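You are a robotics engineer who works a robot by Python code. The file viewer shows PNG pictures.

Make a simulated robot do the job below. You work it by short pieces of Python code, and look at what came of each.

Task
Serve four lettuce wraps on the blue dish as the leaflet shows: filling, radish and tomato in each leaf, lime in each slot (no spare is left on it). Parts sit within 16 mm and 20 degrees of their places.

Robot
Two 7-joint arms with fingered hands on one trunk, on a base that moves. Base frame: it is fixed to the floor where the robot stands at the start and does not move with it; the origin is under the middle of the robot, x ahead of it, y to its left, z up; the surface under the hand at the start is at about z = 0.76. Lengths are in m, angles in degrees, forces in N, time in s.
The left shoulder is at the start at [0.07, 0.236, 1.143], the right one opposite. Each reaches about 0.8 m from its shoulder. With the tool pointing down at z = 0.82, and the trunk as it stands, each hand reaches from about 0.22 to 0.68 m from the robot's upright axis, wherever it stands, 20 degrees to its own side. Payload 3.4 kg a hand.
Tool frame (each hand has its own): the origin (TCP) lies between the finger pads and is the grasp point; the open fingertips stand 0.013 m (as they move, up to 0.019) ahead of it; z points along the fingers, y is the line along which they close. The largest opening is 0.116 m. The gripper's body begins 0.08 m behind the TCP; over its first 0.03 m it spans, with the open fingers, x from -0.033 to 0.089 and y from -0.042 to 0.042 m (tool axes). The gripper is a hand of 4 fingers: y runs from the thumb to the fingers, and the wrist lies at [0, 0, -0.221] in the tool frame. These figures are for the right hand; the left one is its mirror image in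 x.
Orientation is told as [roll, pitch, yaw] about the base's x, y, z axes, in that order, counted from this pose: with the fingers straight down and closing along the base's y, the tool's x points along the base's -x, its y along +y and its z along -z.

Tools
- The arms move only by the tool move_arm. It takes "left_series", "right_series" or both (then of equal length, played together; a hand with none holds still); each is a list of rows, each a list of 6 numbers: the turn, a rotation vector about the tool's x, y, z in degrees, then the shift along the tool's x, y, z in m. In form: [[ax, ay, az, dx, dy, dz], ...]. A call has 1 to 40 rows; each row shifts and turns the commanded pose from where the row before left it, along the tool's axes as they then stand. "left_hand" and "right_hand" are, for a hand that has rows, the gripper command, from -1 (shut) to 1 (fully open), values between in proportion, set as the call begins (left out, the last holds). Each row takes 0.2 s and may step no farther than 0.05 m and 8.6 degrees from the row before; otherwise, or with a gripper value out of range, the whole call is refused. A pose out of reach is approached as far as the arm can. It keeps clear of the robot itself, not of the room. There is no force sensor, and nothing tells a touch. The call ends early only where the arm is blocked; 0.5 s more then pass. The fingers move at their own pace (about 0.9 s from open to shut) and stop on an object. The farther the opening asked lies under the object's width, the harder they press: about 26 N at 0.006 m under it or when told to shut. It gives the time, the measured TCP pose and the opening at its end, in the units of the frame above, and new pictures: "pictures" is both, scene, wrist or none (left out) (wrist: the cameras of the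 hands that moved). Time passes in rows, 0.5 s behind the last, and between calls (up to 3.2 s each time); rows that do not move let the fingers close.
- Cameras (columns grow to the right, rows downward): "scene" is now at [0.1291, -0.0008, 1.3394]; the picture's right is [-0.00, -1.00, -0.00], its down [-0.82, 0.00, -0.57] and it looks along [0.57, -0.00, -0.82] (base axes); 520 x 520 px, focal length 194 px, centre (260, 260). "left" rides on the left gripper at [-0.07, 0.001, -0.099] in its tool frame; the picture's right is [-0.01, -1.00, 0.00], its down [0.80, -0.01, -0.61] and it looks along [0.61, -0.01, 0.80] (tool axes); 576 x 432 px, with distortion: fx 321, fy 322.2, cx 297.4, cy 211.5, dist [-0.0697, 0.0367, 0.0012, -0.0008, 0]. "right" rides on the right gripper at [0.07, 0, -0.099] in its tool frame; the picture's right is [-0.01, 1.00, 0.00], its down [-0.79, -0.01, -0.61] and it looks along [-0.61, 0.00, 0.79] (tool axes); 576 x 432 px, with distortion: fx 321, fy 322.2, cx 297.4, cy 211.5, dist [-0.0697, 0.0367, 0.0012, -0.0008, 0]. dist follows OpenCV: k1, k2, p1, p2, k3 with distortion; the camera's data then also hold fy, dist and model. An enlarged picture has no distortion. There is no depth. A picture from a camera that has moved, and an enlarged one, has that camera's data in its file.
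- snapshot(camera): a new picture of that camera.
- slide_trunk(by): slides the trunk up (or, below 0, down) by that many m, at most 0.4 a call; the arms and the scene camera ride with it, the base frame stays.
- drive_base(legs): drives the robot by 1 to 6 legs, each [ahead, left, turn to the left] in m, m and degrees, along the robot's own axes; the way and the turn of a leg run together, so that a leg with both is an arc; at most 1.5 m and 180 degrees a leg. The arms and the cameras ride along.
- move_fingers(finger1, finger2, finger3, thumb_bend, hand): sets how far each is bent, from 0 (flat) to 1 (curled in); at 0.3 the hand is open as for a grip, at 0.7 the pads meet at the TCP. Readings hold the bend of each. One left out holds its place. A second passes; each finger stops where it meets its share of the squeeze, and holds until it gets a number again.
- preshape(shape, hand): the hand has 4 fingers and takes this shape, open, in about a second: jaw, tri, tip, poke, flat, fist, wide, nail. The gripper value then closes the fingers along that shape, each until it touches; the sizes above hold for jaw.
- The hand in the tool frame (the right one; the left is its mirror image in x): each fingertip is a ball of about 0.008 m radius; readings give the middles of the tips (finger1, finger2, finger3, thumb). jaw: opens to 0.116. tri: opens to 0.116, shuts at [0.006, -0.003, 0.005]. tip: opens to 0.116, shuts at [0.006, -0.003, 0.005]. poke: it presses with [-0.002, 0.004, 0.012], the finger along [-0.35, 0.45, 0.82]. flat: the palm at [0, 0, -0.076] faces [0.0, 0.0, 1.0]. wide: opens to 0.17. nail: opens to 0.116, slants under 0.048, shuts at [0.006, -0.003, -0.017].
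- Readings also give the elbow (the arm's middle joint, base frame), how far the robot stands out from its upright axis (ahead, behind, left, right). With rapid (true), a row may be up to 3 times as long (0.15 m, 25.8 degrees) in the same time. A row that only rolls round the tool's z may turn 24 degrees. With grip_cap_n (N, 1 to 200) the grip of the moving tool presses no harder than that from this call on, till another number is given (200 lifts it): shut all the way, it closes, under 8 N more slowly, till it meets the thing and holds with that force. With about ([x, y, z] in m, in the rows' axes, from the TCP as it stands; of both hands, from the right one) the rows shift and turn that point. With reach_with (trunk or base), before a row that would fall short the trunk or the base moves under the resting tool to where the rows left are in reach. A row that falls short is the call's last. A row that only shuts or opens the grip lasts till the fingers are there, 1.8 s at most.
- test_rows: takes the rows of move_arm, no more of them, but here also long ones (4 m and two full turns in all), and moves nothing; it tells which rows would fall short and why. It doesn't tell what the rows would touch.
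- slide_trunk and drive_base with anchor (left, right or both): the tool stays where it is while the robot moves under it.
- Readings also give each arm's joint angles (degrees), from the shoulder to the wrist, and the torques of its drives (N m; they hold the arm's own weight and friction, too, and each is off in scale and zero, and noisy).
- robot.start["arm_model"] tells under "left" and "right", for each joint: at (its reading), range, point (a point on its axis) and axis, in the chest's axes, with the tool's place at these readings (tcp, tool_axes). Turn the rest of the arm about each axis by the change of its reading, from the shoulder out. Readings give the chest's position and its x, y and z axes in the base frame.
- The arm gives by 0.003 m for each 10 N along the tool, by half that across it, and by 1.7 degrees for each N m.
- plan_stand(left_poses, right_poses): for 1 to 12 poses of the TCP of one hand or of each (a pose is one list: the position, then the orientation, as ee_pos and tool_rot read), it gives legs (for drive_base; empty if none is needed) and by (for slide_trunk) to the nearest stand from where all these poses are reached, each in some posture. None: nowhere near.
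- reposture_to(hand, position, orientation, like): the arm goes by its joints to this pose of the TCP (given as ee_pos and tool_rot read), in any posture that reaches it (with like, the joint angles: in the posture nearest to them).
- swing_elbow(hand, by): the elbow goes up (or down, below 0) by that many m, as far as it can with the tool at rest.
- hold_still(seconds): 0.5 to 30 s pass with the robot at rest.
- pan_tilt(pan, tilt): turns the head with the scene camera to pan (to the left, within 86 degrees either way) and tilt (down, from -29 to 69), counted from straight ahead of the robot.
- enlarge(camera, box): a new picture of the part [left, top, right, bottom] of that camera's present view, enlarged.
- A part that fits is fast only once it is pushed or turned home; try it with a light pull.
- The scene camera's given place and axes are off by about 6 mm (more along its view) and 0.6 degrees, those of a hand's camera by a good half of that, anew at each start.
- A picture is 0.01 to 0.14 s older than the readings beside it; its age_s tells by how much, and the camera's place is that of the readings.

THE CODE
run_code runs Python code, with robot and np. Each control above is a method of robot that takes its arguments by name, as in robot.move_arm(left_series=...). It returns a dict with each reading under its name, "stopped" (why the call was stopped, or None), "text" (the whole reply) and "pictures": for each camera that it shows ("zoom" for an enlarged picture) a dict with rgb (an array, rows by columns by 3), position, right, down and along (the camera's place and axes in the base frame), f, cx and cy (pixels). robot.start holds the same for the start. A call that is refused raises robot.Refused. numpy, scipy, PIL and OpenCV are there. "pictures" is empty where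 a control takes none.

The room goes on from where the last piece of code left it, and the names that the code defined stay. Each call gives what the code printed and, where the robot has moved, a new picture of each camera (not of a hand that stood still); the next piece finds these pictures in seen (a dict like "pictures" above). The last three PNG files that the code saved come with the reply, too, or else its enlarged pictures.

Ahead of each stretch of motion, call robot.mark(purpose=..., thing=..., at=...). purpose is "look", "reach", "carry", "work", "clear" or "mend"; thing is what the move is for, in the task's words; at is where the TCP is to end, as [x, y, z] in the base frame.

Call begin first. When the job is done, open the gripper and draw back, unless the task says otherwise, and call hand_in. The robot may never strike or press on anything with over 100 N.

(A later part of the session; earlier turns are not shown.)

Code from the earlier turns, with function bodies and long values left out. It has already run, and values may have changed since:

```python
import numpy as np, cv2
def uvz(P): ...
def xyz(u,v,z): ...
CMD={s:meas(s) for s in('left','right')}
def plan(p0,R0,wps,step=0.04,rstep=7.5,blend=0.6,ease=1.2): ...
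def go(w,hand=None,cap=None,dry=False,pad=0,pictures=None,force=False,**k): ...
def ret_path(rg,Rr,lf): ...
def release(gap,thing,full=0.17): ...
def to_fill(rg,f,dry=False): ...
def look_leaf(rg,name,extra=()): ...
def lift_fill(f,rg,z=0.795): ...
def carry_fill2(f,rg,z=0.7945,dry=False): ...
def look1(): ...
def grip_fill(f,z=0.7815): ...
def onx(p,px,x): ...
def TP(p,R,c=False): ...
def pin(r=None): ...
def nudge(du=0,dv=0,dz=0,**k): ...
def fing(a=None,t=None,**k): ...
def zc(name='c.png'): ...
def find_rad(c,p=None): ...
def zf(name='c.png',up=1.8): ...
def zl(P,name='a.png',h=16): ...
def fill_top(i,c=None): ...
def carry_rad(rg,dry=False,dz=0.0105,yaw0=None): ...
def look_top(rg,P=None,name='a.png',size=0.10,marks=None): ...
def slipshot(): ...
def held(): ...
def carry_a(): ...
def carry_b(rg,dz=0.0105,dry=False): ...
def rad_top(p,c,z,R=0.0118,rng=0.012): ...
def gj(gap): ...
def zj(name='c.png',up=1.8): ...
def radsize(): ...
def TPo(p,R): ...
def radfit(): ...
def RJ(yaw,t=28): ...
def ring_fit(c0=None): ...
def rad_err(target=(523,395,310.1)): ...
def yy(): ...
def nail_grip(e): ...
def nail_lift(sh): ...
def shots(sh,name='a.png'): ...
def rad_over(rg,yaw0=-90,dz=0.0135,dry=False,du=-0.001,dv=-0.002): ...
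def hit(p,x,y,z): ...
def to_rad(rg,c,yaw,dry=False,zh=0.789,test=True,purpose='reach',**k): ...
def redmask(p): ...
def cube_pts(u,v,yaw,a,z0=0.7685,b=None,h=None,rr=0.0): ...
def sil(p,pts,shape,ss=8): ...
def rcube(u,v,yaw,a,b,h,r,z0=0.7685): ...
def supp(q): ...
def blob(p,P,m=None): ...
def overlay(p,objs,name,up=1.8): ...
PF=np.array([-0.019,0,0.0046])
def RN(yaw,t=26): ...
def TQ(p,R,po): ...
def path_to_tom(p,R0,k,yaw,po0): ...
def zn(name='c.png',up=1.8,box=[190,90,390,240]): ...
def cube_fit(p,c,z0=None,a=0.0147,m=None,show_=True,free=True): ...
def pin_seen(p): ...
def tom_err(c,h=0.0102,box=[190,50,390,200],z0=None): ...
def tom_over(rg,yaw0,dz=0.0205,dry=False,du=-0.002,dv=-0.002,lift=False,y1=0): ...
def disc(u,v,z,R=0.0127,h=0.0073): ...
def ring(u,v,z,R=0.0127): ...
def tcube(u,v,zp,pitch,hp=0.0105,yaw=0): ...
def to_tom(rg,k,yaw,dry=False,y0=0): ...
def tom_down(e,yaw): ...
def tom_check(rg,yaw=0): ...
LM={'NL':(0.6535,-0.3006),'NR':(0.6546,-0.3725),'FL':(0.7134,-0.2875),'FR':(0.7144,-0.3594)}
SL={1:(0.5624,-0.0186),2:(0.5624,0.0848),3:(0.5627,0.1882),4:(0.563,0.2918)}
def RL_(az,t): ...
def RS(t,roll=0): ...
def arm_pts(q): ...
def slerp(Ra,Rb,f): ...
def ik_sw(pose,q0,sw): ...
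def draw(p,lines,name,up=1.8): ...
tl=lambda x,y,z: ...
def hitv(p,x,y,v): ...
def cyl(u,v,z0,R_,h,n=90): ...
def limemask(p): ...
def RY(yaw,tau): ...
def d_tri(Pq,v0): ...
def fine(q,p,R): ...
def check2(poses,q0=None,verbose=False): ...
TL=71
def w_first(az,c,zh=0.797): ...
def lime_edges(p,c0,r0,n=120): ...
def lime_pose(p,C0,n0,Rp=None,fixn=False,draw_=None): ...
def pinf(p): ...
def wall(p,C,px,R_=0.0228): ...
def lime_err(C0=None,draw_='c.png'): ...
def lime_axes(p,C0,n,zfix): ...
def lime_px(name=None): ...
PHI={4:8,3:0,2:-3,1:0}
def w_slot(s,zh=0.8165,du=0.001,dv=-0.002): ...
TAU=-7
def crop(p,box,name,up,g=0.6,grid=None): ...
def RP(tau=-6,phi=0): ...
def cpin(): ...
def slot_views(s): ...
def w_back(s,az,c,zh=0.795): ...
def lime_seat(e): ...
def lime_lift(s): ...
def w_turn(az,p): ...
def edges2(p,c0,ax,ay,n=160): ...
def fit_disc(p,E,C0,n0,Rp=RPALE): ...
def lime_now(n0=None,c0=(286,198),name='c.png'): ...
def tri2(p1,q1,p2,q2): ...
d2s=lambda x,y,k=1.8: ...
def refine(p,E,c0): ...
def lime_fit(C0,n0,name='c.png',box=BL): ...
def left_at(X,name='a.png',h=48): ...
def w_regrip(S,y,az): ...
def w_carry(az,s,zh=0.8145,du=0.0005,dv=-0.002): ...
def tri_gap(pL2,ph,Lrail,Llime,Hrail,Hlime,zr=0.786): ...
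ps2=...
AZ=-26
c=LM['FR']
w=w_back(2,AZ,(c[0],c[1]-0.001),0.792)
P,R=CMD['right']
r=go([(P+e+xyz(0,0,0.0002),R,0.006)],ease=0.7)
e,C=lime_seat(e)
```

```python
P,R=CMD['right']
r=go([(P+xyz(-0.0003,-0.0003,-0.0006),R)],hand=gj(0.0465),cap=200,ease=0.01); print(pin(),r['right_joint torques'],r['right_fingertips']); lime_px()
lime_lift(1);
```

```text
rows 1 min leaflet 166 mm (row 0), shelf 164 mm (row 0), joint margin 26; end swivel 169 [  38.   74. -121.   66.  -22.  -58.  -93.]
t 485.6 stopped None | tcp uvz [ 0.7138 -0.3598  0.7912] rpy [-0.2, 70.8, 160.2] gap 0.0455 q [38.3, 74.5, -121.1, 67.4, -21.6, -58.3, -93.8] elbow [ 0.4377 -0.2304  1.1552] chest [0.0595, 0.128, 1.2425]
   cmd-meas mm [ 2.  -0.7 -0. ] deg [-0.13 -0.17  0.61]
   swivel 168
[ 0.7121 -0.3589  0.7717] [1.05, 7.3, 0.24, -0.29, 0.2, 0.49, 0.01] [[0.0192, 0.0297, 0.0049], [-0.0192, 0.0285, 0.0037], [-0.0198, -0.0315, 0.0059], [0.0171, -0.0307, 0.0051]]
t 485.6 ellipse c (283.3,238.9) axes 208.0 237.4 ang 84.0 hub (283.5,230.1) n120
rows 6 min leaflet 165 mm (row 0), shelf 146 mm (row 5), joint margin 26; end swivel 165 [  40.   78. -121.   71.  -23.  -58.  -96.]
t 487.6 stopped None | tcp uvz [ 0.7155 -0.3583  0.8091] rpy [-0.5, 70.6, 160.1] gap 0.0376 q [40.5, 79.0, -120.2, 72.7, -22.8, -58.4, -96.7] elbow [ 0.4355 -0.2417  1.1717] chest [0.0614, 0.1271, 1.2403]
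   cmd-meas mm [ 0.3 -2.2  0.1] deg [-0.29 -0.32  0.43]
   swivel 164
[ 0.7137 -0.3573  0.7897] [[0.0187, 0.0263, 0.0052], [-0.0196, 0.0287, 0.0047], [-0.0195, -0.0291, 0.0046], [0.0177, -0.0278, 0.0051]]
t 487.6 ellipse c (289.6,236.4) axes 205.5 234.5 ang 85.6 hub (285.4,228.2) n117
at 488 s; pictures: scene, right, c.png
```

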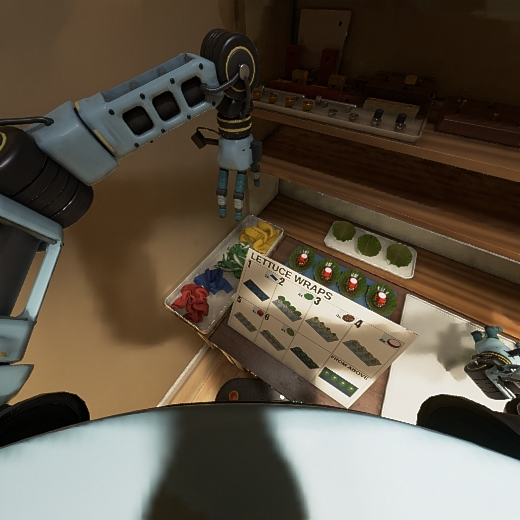

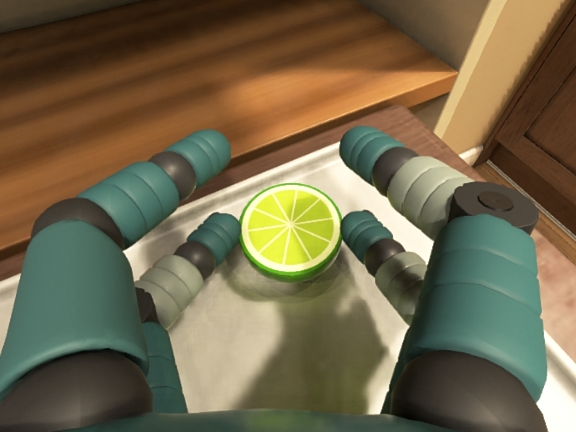

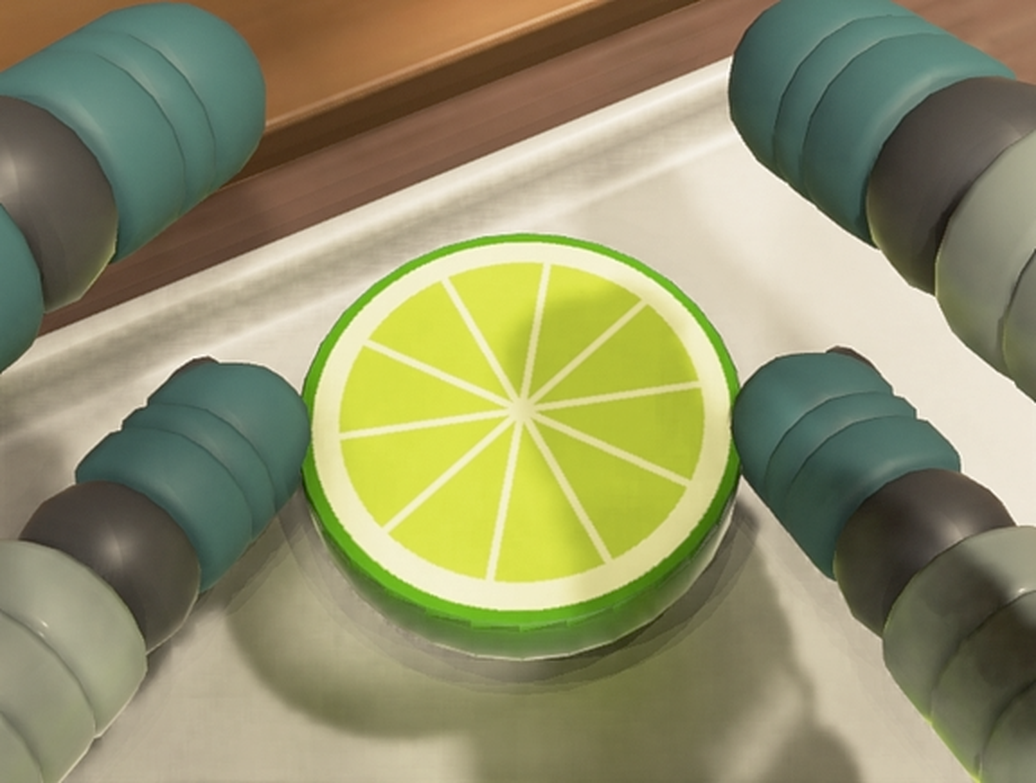

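```python
w=w_carry(AZ,1,zh=0.815,du=0.0013,dv=-0.0015); check2(plan(*CMD['right'],w,rstep=8.2,blend=0.45,ease=1.5))
r=go(w,rstep=8.2,blend=0.45,ease=1.5); print(pin(),cpin(),r['right_fingertips']); lime_px(); pL2,ph=slot_views(1)
```

```text
rows 27 leaflet 26(r26) brace 52(r26) floor 24(r0) shelf 41 margin 21 maxdq 7 [  62.   88. -104.  123.   55.  -55.   -9.] sw 109
rows 27 min leaflet 25 mm (row 26), shelf 59 mm (row 15), joint margin 21; end swivel 109 [  62.   88. -104.  123.   55.  -55.   -9.]
t 493.6 stopped None | tcp uvz [ 0.5444 -0.0183  0.8202] rpy [0.2, -6.6, 7.0] gap 0.0376 q [61.2, 88.0, -102.8, 123.0, 55.6, -55.3, -9.4] elbow [ 0.4314 -0.2527  1.2154] chest [0.0603, 0.1282, 1.2398]
   cmd-meas mm [-0.1 -1.8 -2.9] deg [-0.15 -0.42 -0.02]
   swivel 109
[ 0.5638 -0.0183  0.8178] [ 0.5637 -0.0201  0.815 ] [[0.0191, 0.0271, 0.0052], [-0.02, 0.0271, 0.0057], [-0.0195, -0.0268, 0.0056], [0.0177, -0.0278, 0.0051]]
t 493.6 ellipse c (286.8,233.6) axes 207.6 230.5 ang 84.6 hub (286.9,224.4) n70
at 494 s; pictures: scene, right, a.png, b.png
```

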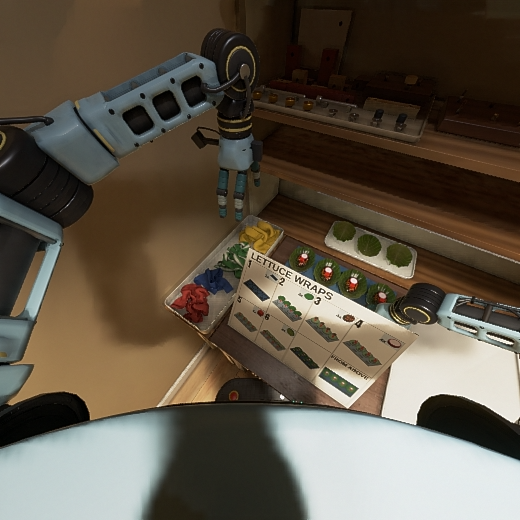

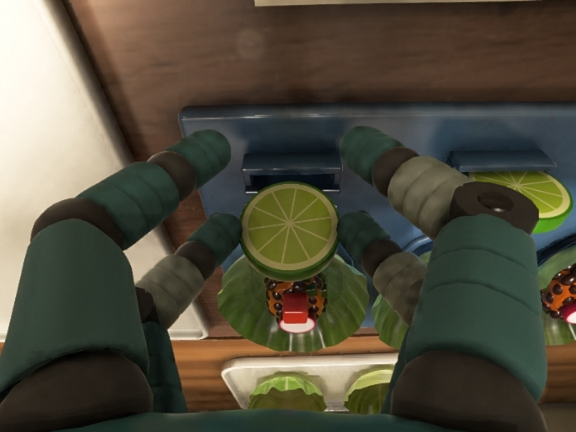

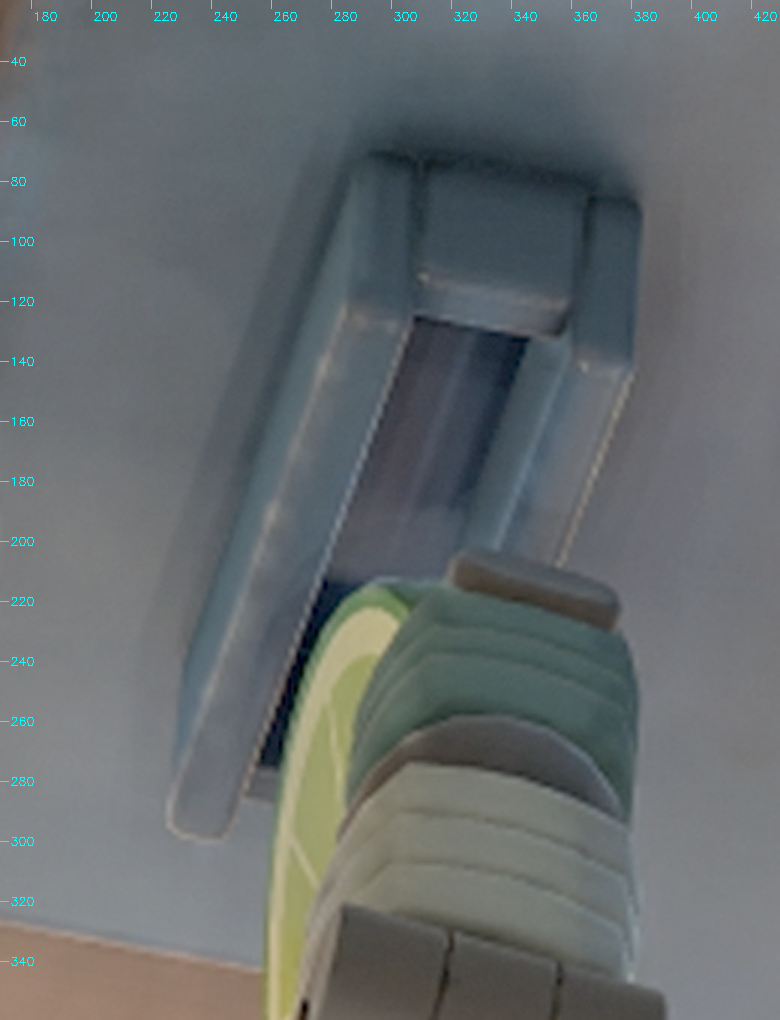

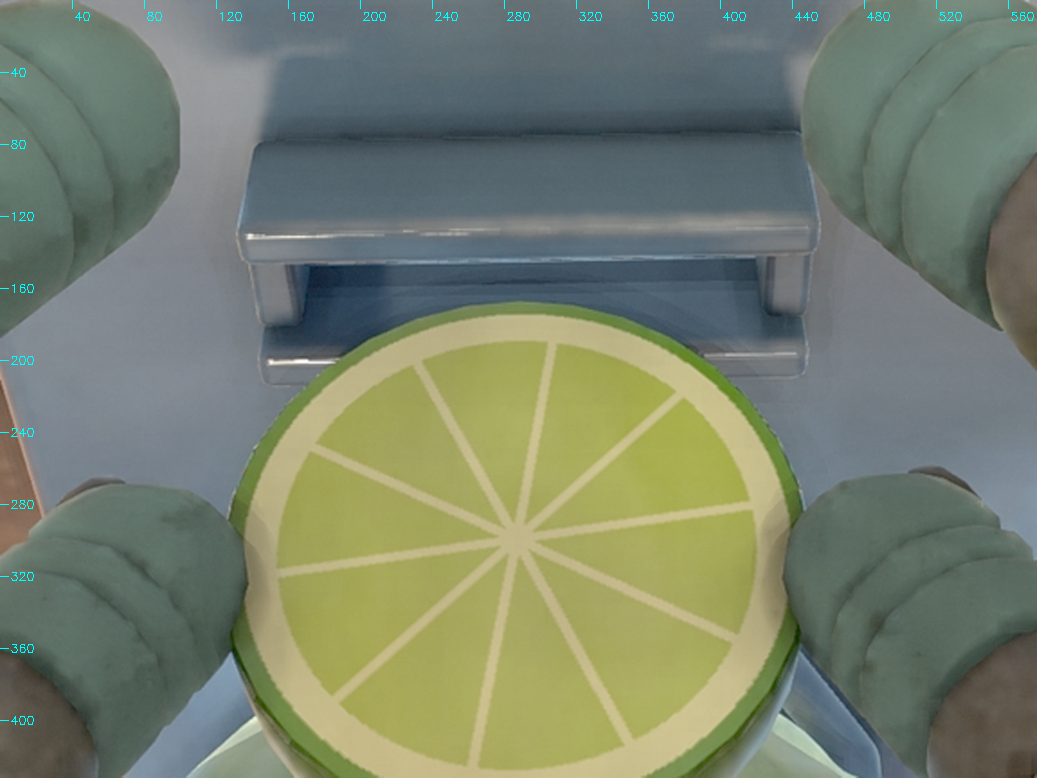

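```python
tri_gap(pL2,ph,[(405,345),(252,770)],[(323,632),(309,662),(296,698)],(522,259),(522,302));
```

```text
m1 0.79 s1 0.198 m2 3.86 s2 0.753 -> du -0.30 dz 5.53 rail [ 0.5581 -0.0185  0.786 ]
at 494 s; pictures: none, as the robot has not moved
```

```python
P,R=CMD['right']
r=go([(P+xyz(0.0005,0.0003,-0.003),R,0.0015)],ease=0.3); print(pin(),cpin(),r['right_joint torques']); lime_px(); pL2,ph=slot_views(1)
```

```text
rows 3 min leaflet 25 mm (row 2), shelf 144 mm (row 0), joint margin 22; end swivel 109 [  61.   87. -103.  122.   55.  -55.   -9.]
t 494.5 stopped None | tcp uvz [ 0.543  -0.0181  0.8131] rpy [0.2, -6.5, 7.0] gap 0.0372 q [60.8, 87.5, -103.0, 122.5, 55.1, -54.8, -9.0] elbow [ 0.4366 -0.2541  1.2144] chest [0.0603, 0.1283, 1.2398]
   cmd-meas mm [ 1.7 -1.7  1.2] deg [-0.14 -0.52 -0.02]
   swivel 109
[ 0.5624 -0.0181  0.8107] [ 0.5642 -0.0198  0.812 ] [3.04, 3.52, 3.37, 1.07, -0.12, 0.05, -0.06]
t 494.5 ellipse c (286.0,233.0) axes 207.6 229.9 ang 84.3 hub (286.1,223.5) n95
at 495 s; pictures: scene, right, a.png, b.png
```

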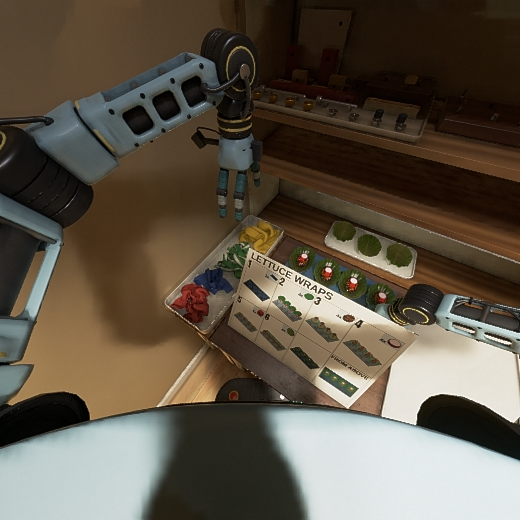

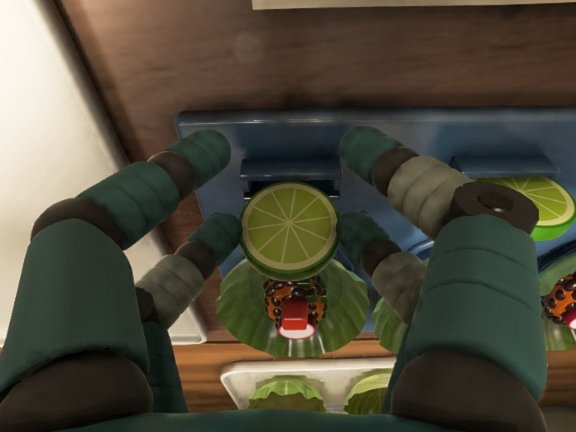

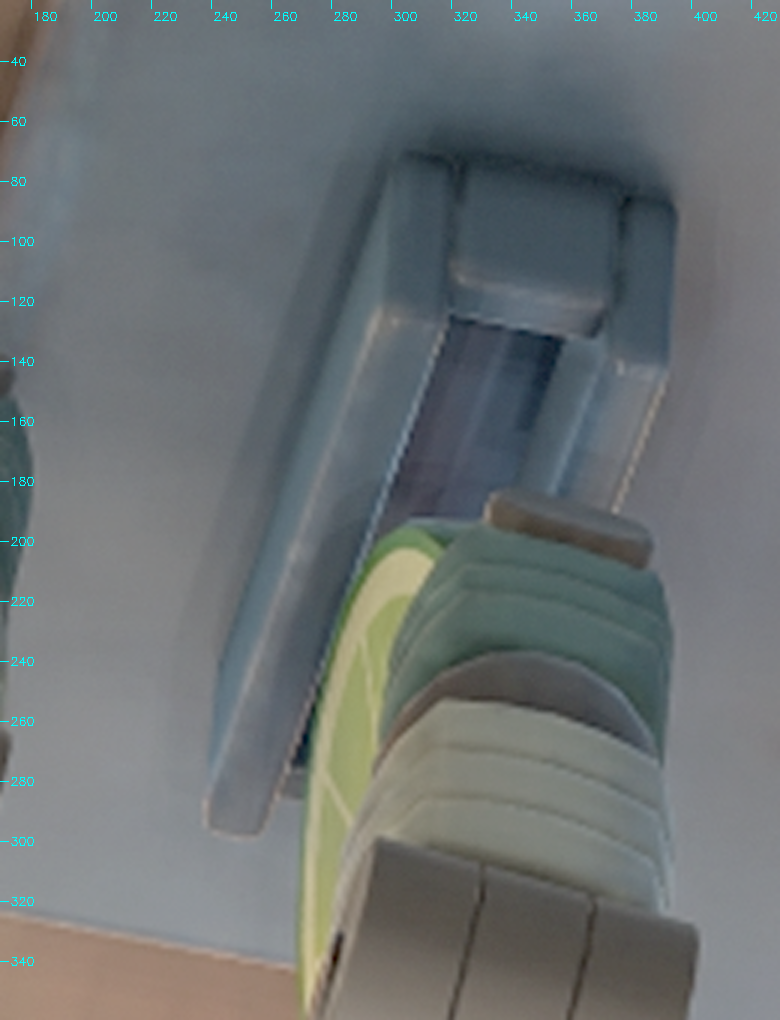

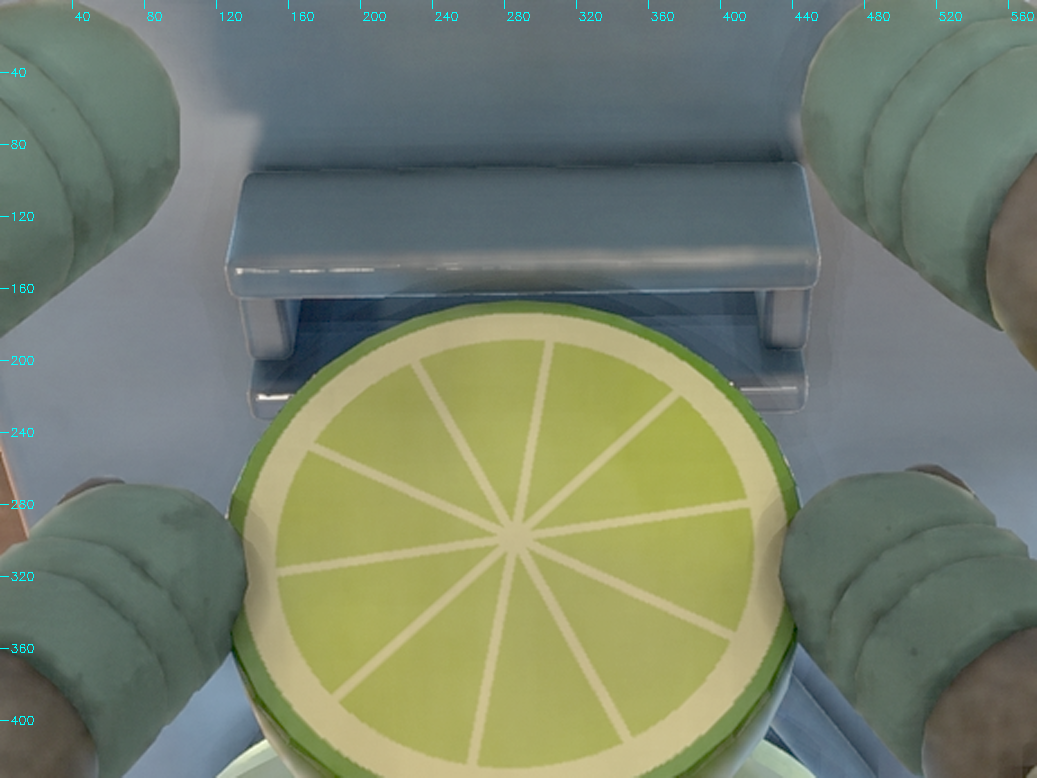

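```python
tri_gap(pL2,ph,[(440,345),(287,770)],[(362,565),(345,602),(330,645)],(522,293),(522,301))
r=nudge(0.0008,0,0); print(pin(),cpin(),r['right_joint torques']); lime_px(); pL2,ph=slot_views(1)
```

```text
m1 -0.39 s1 0.198 m2 0.09 s2 0.785 -> du -0.55 dz 0.82 rail [ 0.5553 -0.0196  0.786 ]
rows 1 min leaflet 26 mm (row 0), shelf 143 mm (row 0), joint margin 22; end swivel 109 [  61.   87. -103.  122.   55.  -55.   -9.]
t 495.0 stopped None | tcp uvz [ 0.5428 -0.0182  0.8129] rpy [0.2, -6.6, 7.0] gap 0.0372 q [60.7, 87.5, -103.0, 122.5, 55.0, -54.8, -8.9] elbow [ 0.4366 -0.2541  1.2144] chest [0.0602, 0.1283, 1.2398]
   cmd-meas mm [ 2.8 -1.6  1.4] deg [-0.15 -0.42 -0.02]
   swivel 109
[ 0.5622 -0.0182  0.8105] [ 0.565  -0.0198  0.812 ] [3.25, 4.25, 3.63, 1.02, 0.03, -0.03, -0.06]
t 495.0 ellipse c (286.3,234.2) axes 206.9 229.9 ang 84.7 hub (286.5,224.3) n91
at 495 s; pictures: scene, a.png, b.png
```

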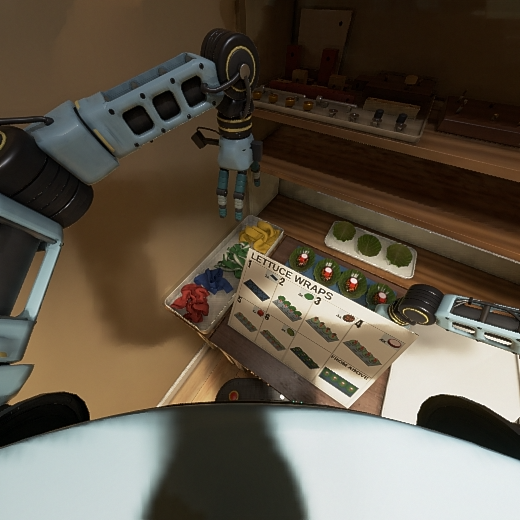

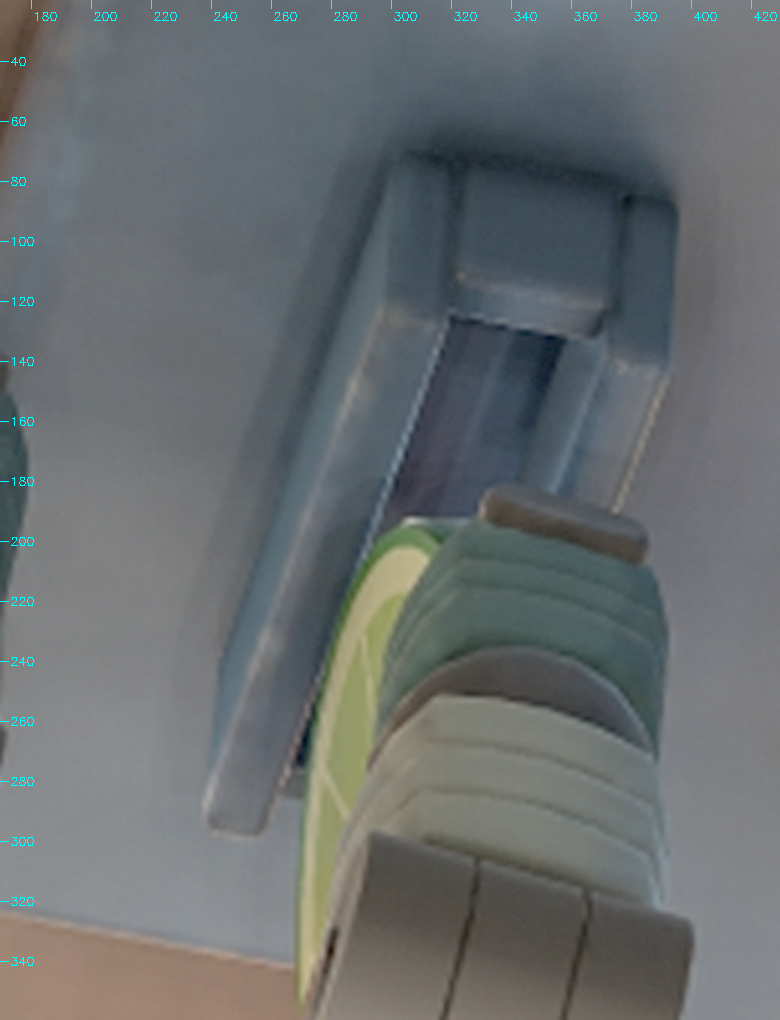

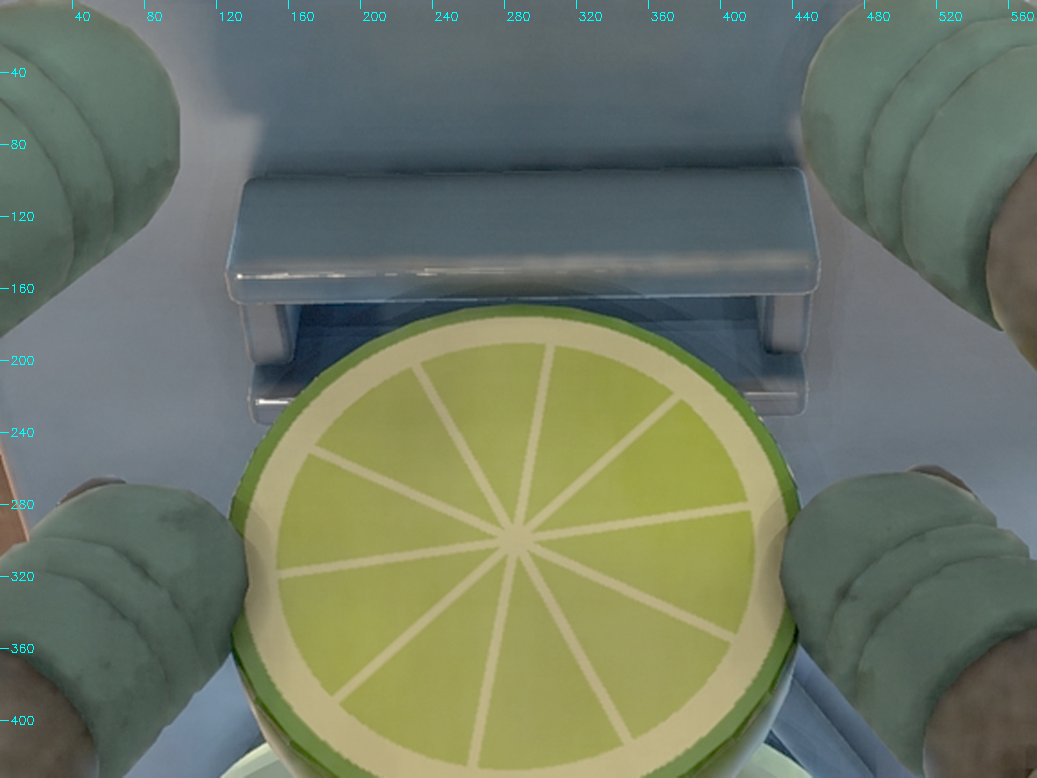

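```python
P,R=CMD['right']
r=go([(P+xyz(0.0007,0,0.0005),R)],ease=0.01,pad=1); print(pin(),cpin(),r['right_joint torques']); lime_px(); pL2,ph=slot_views(1)
```

```text
rows 2 min leaflet 26 mm (row 0), shelf 142 mm (row 0), joint margin 22; end swivel 109 [  61.   87. -103.  122.   55.  -55.   -9.]
t 495.5 stopped None | tcp uvz [ 0.5454 -0.0181  0.8145] rpy [0.2, -6.6, 7.0] gap 0.0373 q [60.8, 87.5, -103.0, 122.3, 55.2, -54.7, -9.2] elbow [ 0.4366 -0.2541  1.2144] chest [0.0602, 0.1282, 1.2398]
   cmd-meas mm [ 0.9 -1.7  0.3] deg [-0.15 -0.42 -0.02]
   swivel 109
[ 0.5648 -0.0181  0.8121] [ 0.5657 -0.0198  0.8125] [3.86, 3.14, 3.81, 0.9, 0.04, 0.0, -0.11]
t 495.5 ellipse c (287.9,234.6) axes 208.4 230.0 ang 85.1 hub (288.3,225.2) n92
at 496 s; pictures: scene, a.png, b.png
```

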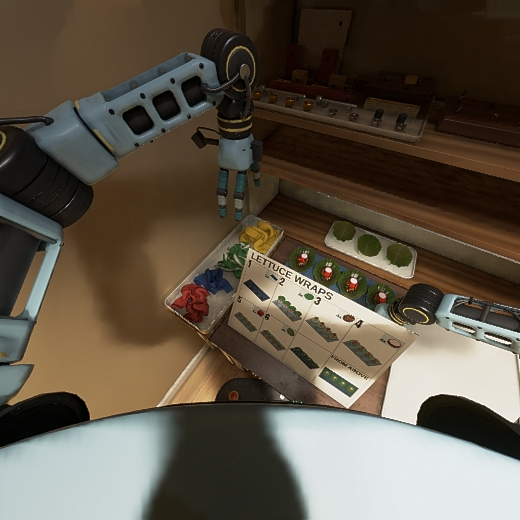

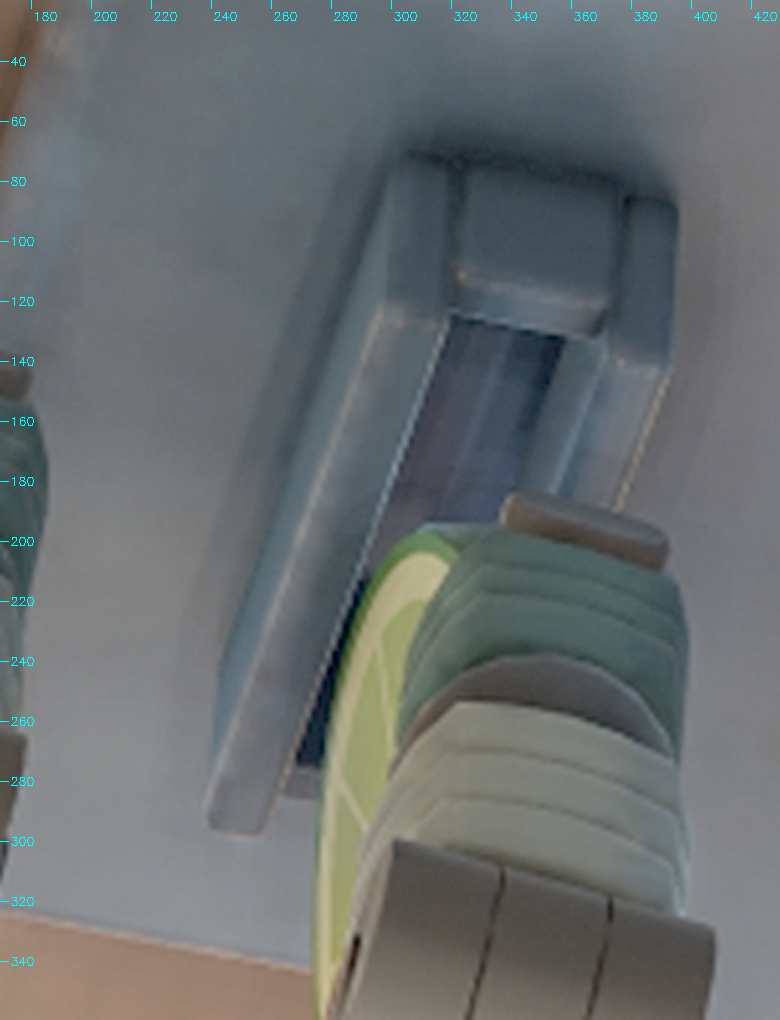

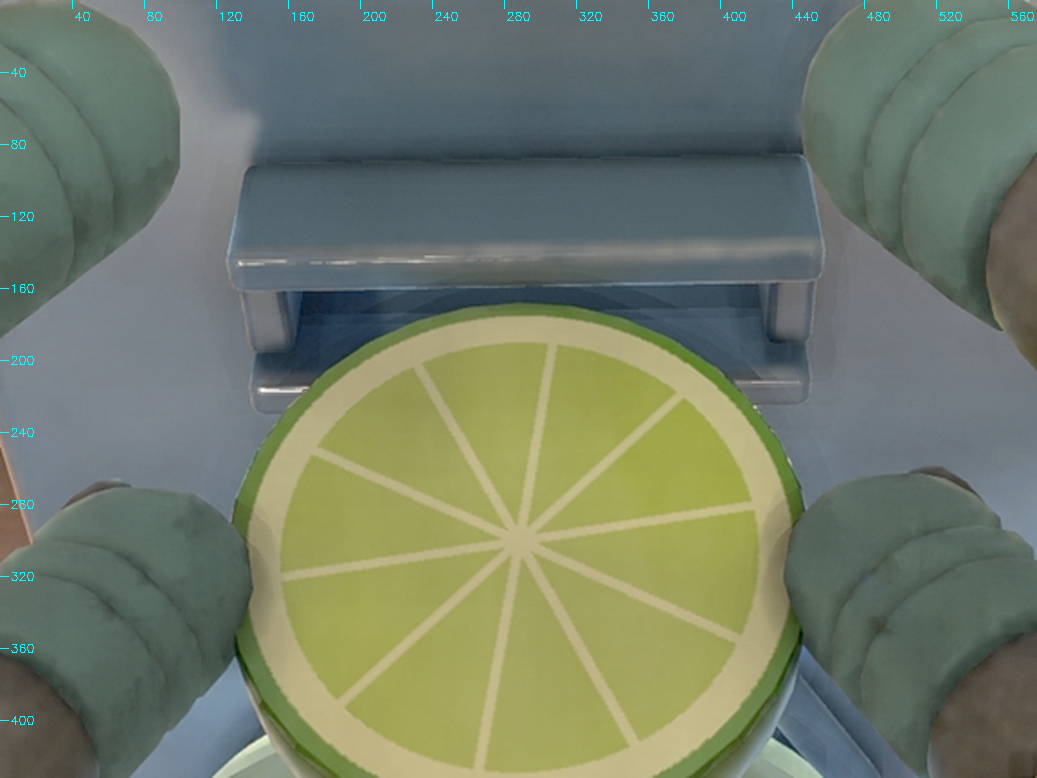

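```python
tri_gap(pL2,ph,[(440,345),(287,770)],[(371,578),(355,612),(341,650)],(522,286),(522,303))
P,R=CMD['right']
r=go([(P+xyz(0.0004,0,-0.0008),R,0.0009),(P+xyz(0.0005,0,-0.0035),R,0.0015)],ease=0.3,blend=0.1); print(pin(),cpin(),r['right_joint torques']); lime_px(); pL2,ph=slot_views(1)
```

```text
m1 0.37 s1 0.198 m2 1.03 s2 0.776 -> du 0.15 dz 1.13 rail [ 0.556  -0.0195  0.786 ]
rows 4 min leaflet 25 mm (row 3), shelf 142 mm (row 0), joint margin 22; end swivel 109 [  61.   87. -103.  121.   55.  -54.   -9.]
t 496.8 stopped None | tcp uvz [ 0.5464 -0.0181  0.8123] rpy [0.2, -6.5, 7.0] gap 0.0377 q [60.6, 86.8, -103.0, 121.4, 55.3, -54.5, -9.2] elbow [ 0.4357 -0.2504  1.2133] chest [0.0602, 0.1282, 1.2398]
   cmd-meas mm [ 0.4 -1.7 -1. ] deg [-0.14 -0.52 -0.02]
   swivel 109
[ 0.5658 -0.0181  0.8099] [ 0.5662 -0.0198  0.809 ] [3.34, 3.35, 3.91, 0.72, -0.02, 0.06, -0.11]
t 496.8 ellipse c (286.1,234.0) axes 215.9 230.6 ang 81.8 hub (285.9,225.6) n80
at 497 s; pictures: scene, a.png, b.png
```

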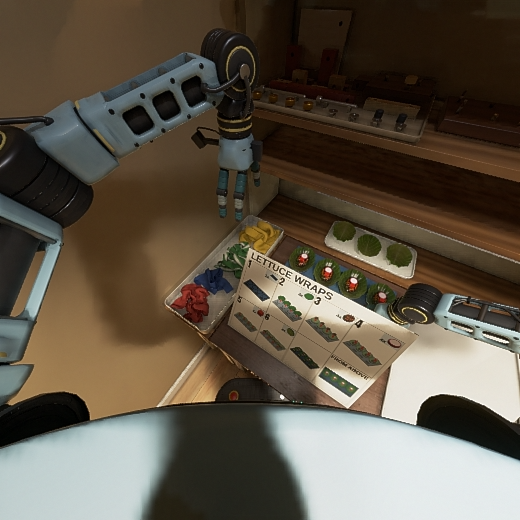

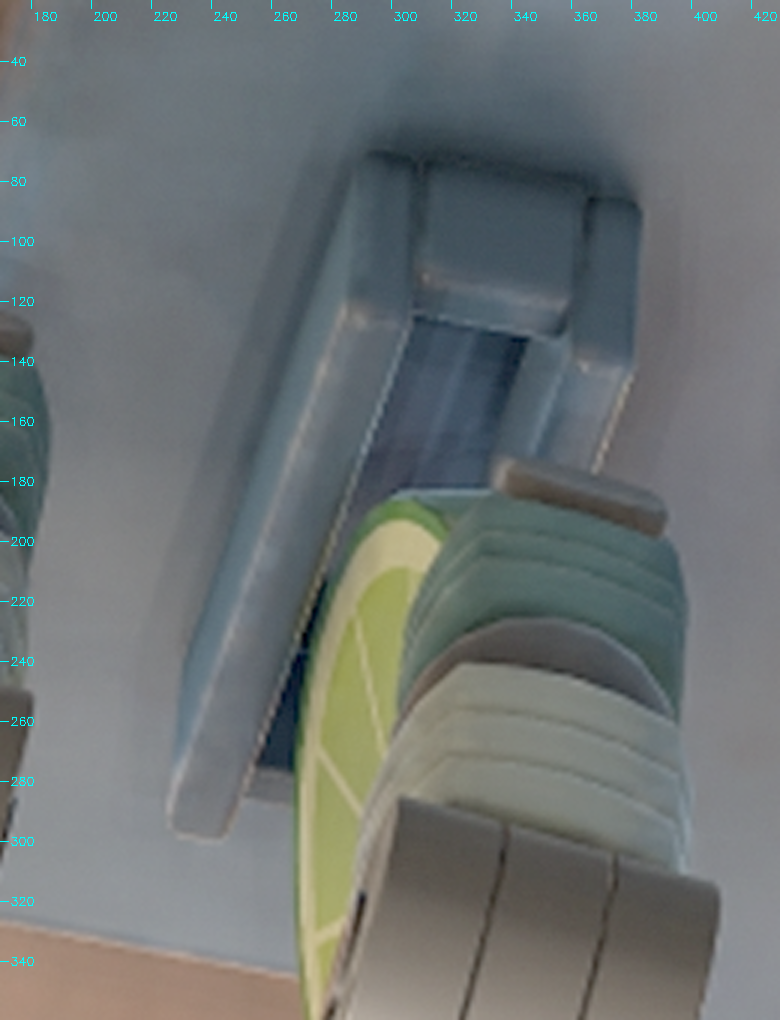

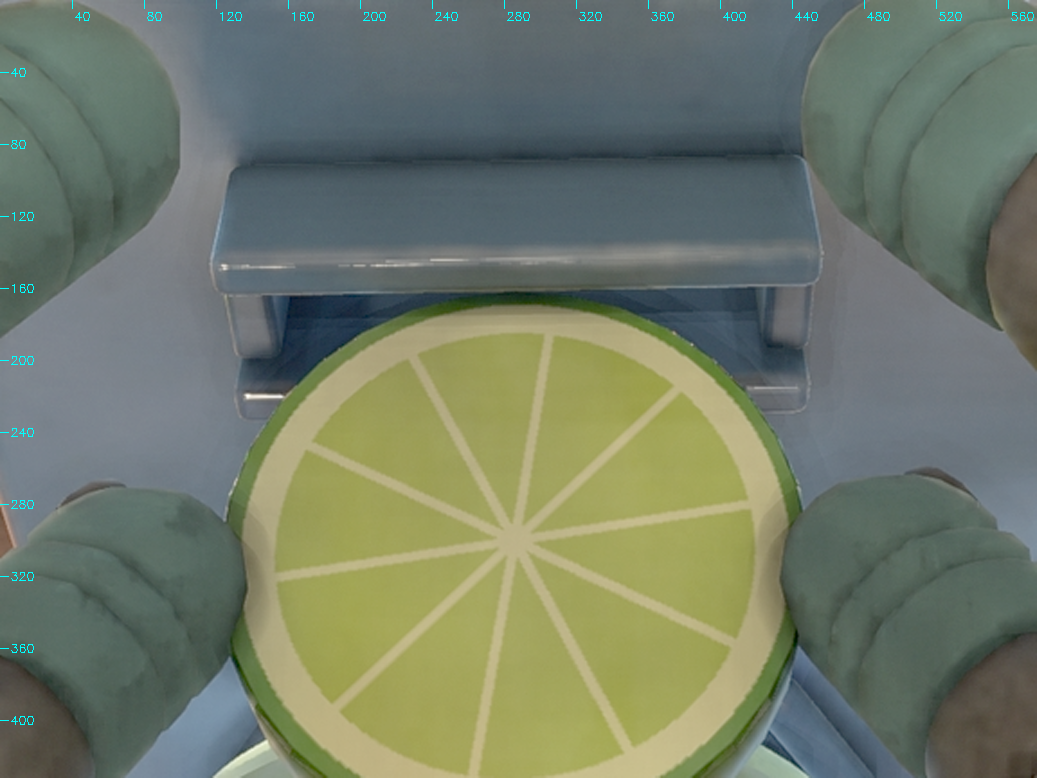

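```python
P,R=CMD['right']
r=go([(P+xyz(-0.0007,0,-0.001),R,0.0012),(P+xyz(-0.0012,0,-0.0035),R,0.0015)],ease=0.3,blend=0.1); print(pin(),cpin(),r['right_joint torques']); lime_px(); pL2,ph=slot_views(1)
```

```text
rows 4 min leaflet 23 mm (row 3), shelf 143 mm (row 0), joint margin 23; end swivel 110 [  60.   86. -103.  121.   54.  -54.   -9.]
t 498.0 stopped None | tcp uvz [ 0.5447 -0.0176  0.8096] rpy [0.2, -6.6, 7.0] gap 0.0373 q [60.2, 86.6, -103.2, 121.6, 54.5, -54.1, -8.5] elbow [ 0.4357 -0.2496  1.2124] chest [0.0602, 0.1282, 1.2398]
   cmd-meas mm [ 0.9 -2.2 -1.8] deg [-0.15 -0.42 -0.02]
   swivel 109
[ 0.5641 -0.0176  0.8072] [ 0.565  -0.0198  0.8055] [3.18, 3.6, 3.66, 1.02, -0.03, -0.02, -0.06]
t 498.0 ellipse c (286.2,234.1) axes 206.6 229.8 ang 83.7 hub (286.3,224.4) n67
at 498 s; pictures: scene, a.png, b.png
```

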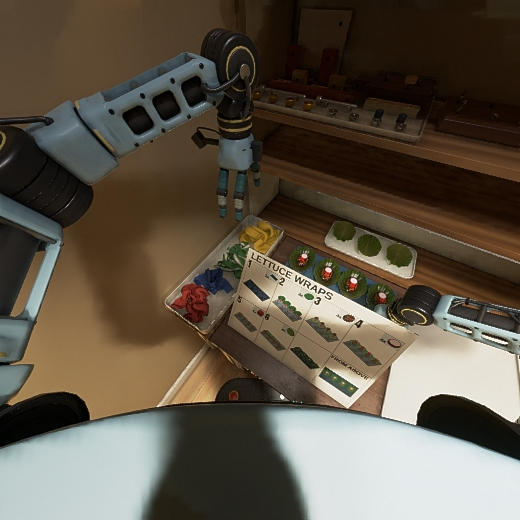

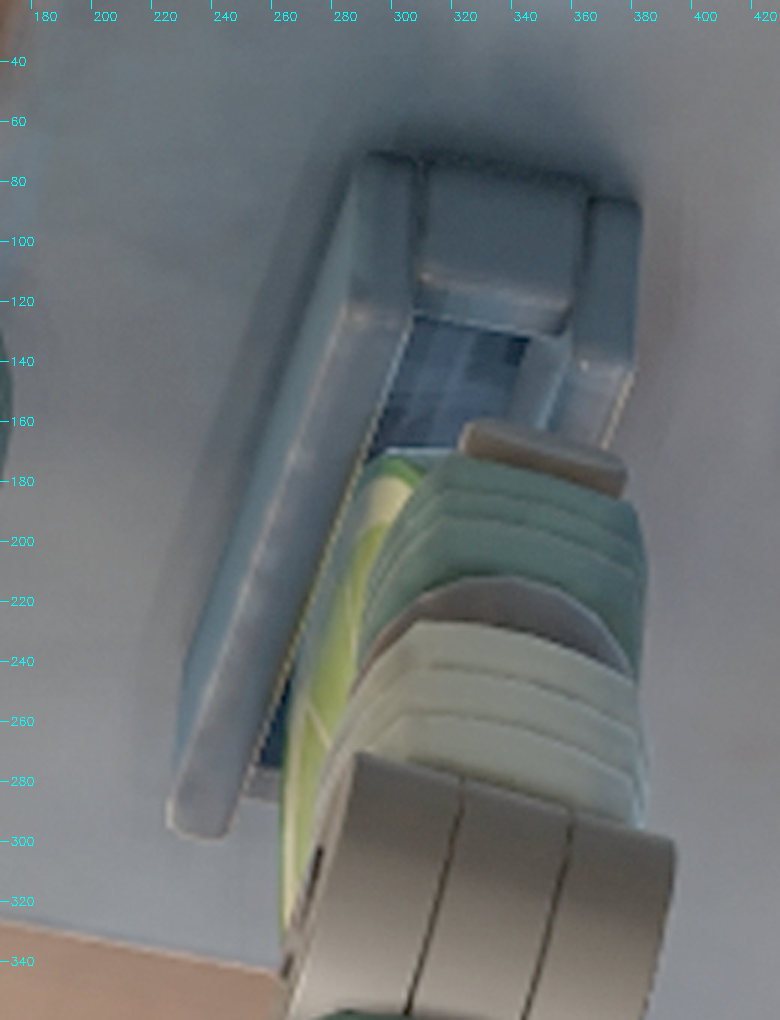

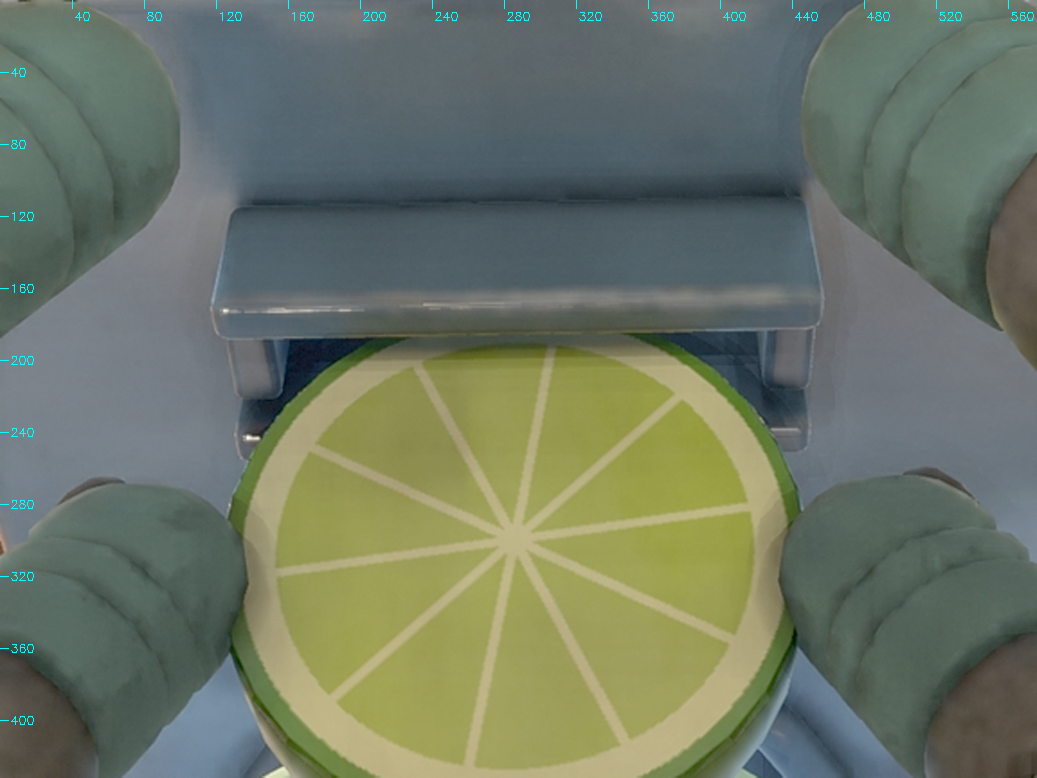

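```python
r=nudge(0,0,-0.0013); print(pin()); lime_px()
r=release(0.054,'lime slice',0.116); pL2,ph=slot_views(1)
```

```text
rows 1 min leaflet 23 mm (row 0), shelf 145 mm (row 0), joint margin 23; end swivel 110 [  60.   86. -103.  121.   54.  -54.   -8.]
t 498.9 stopped None | tcp uvz [ 0.5443 -0.0175  0.8069] rpy [0.2, -6.6, 7.0] gap 0.0373 q [60.0, 86.3, -103.3, 121.3, 54.2, -53.9, -8.2] elbow [ 0.4361 -0.2493  1.213 ] chest [0.0598, 0.1282, 1.2399]
   cmd-meas mm [ 1.3 -2.3 -0.4] deg [-0.15 -0.42 -0.02]
   swivel 109
[ 0.5637 -0.0175  0.8045]
t 498.9 ellipse c (286.4,235.2) axes 206.0 229.6 ang 84.5 hub (286.5,226.1) n58
rows 1 min leaflet 23 mm (row 0), shelf 145 mm (row 0), joint margin 23; end swivel 110 [  60.   86. -103.  121.   54.  -54.   -9.]
t 500.0 stopped None | tcp uvz [ 0.5447 -0.0169  0.806 ] rpy [0.2, -6.6, 7.0] gap 0.0526 q [59.9, 86.2, -103.3, 121.2, 54.2, -53.8, -8.2] elbow [ 0.4398 -0.2503  1.2141] chest [0.0602, 0.1282, 1.2398]
   cmd-meas mm [ 0.9 -2.9  0.5] deg [-0.15 -0.42 -0.02]
   swivel 110
at 500 s; pictures: scene, right, a.png, b.png
```

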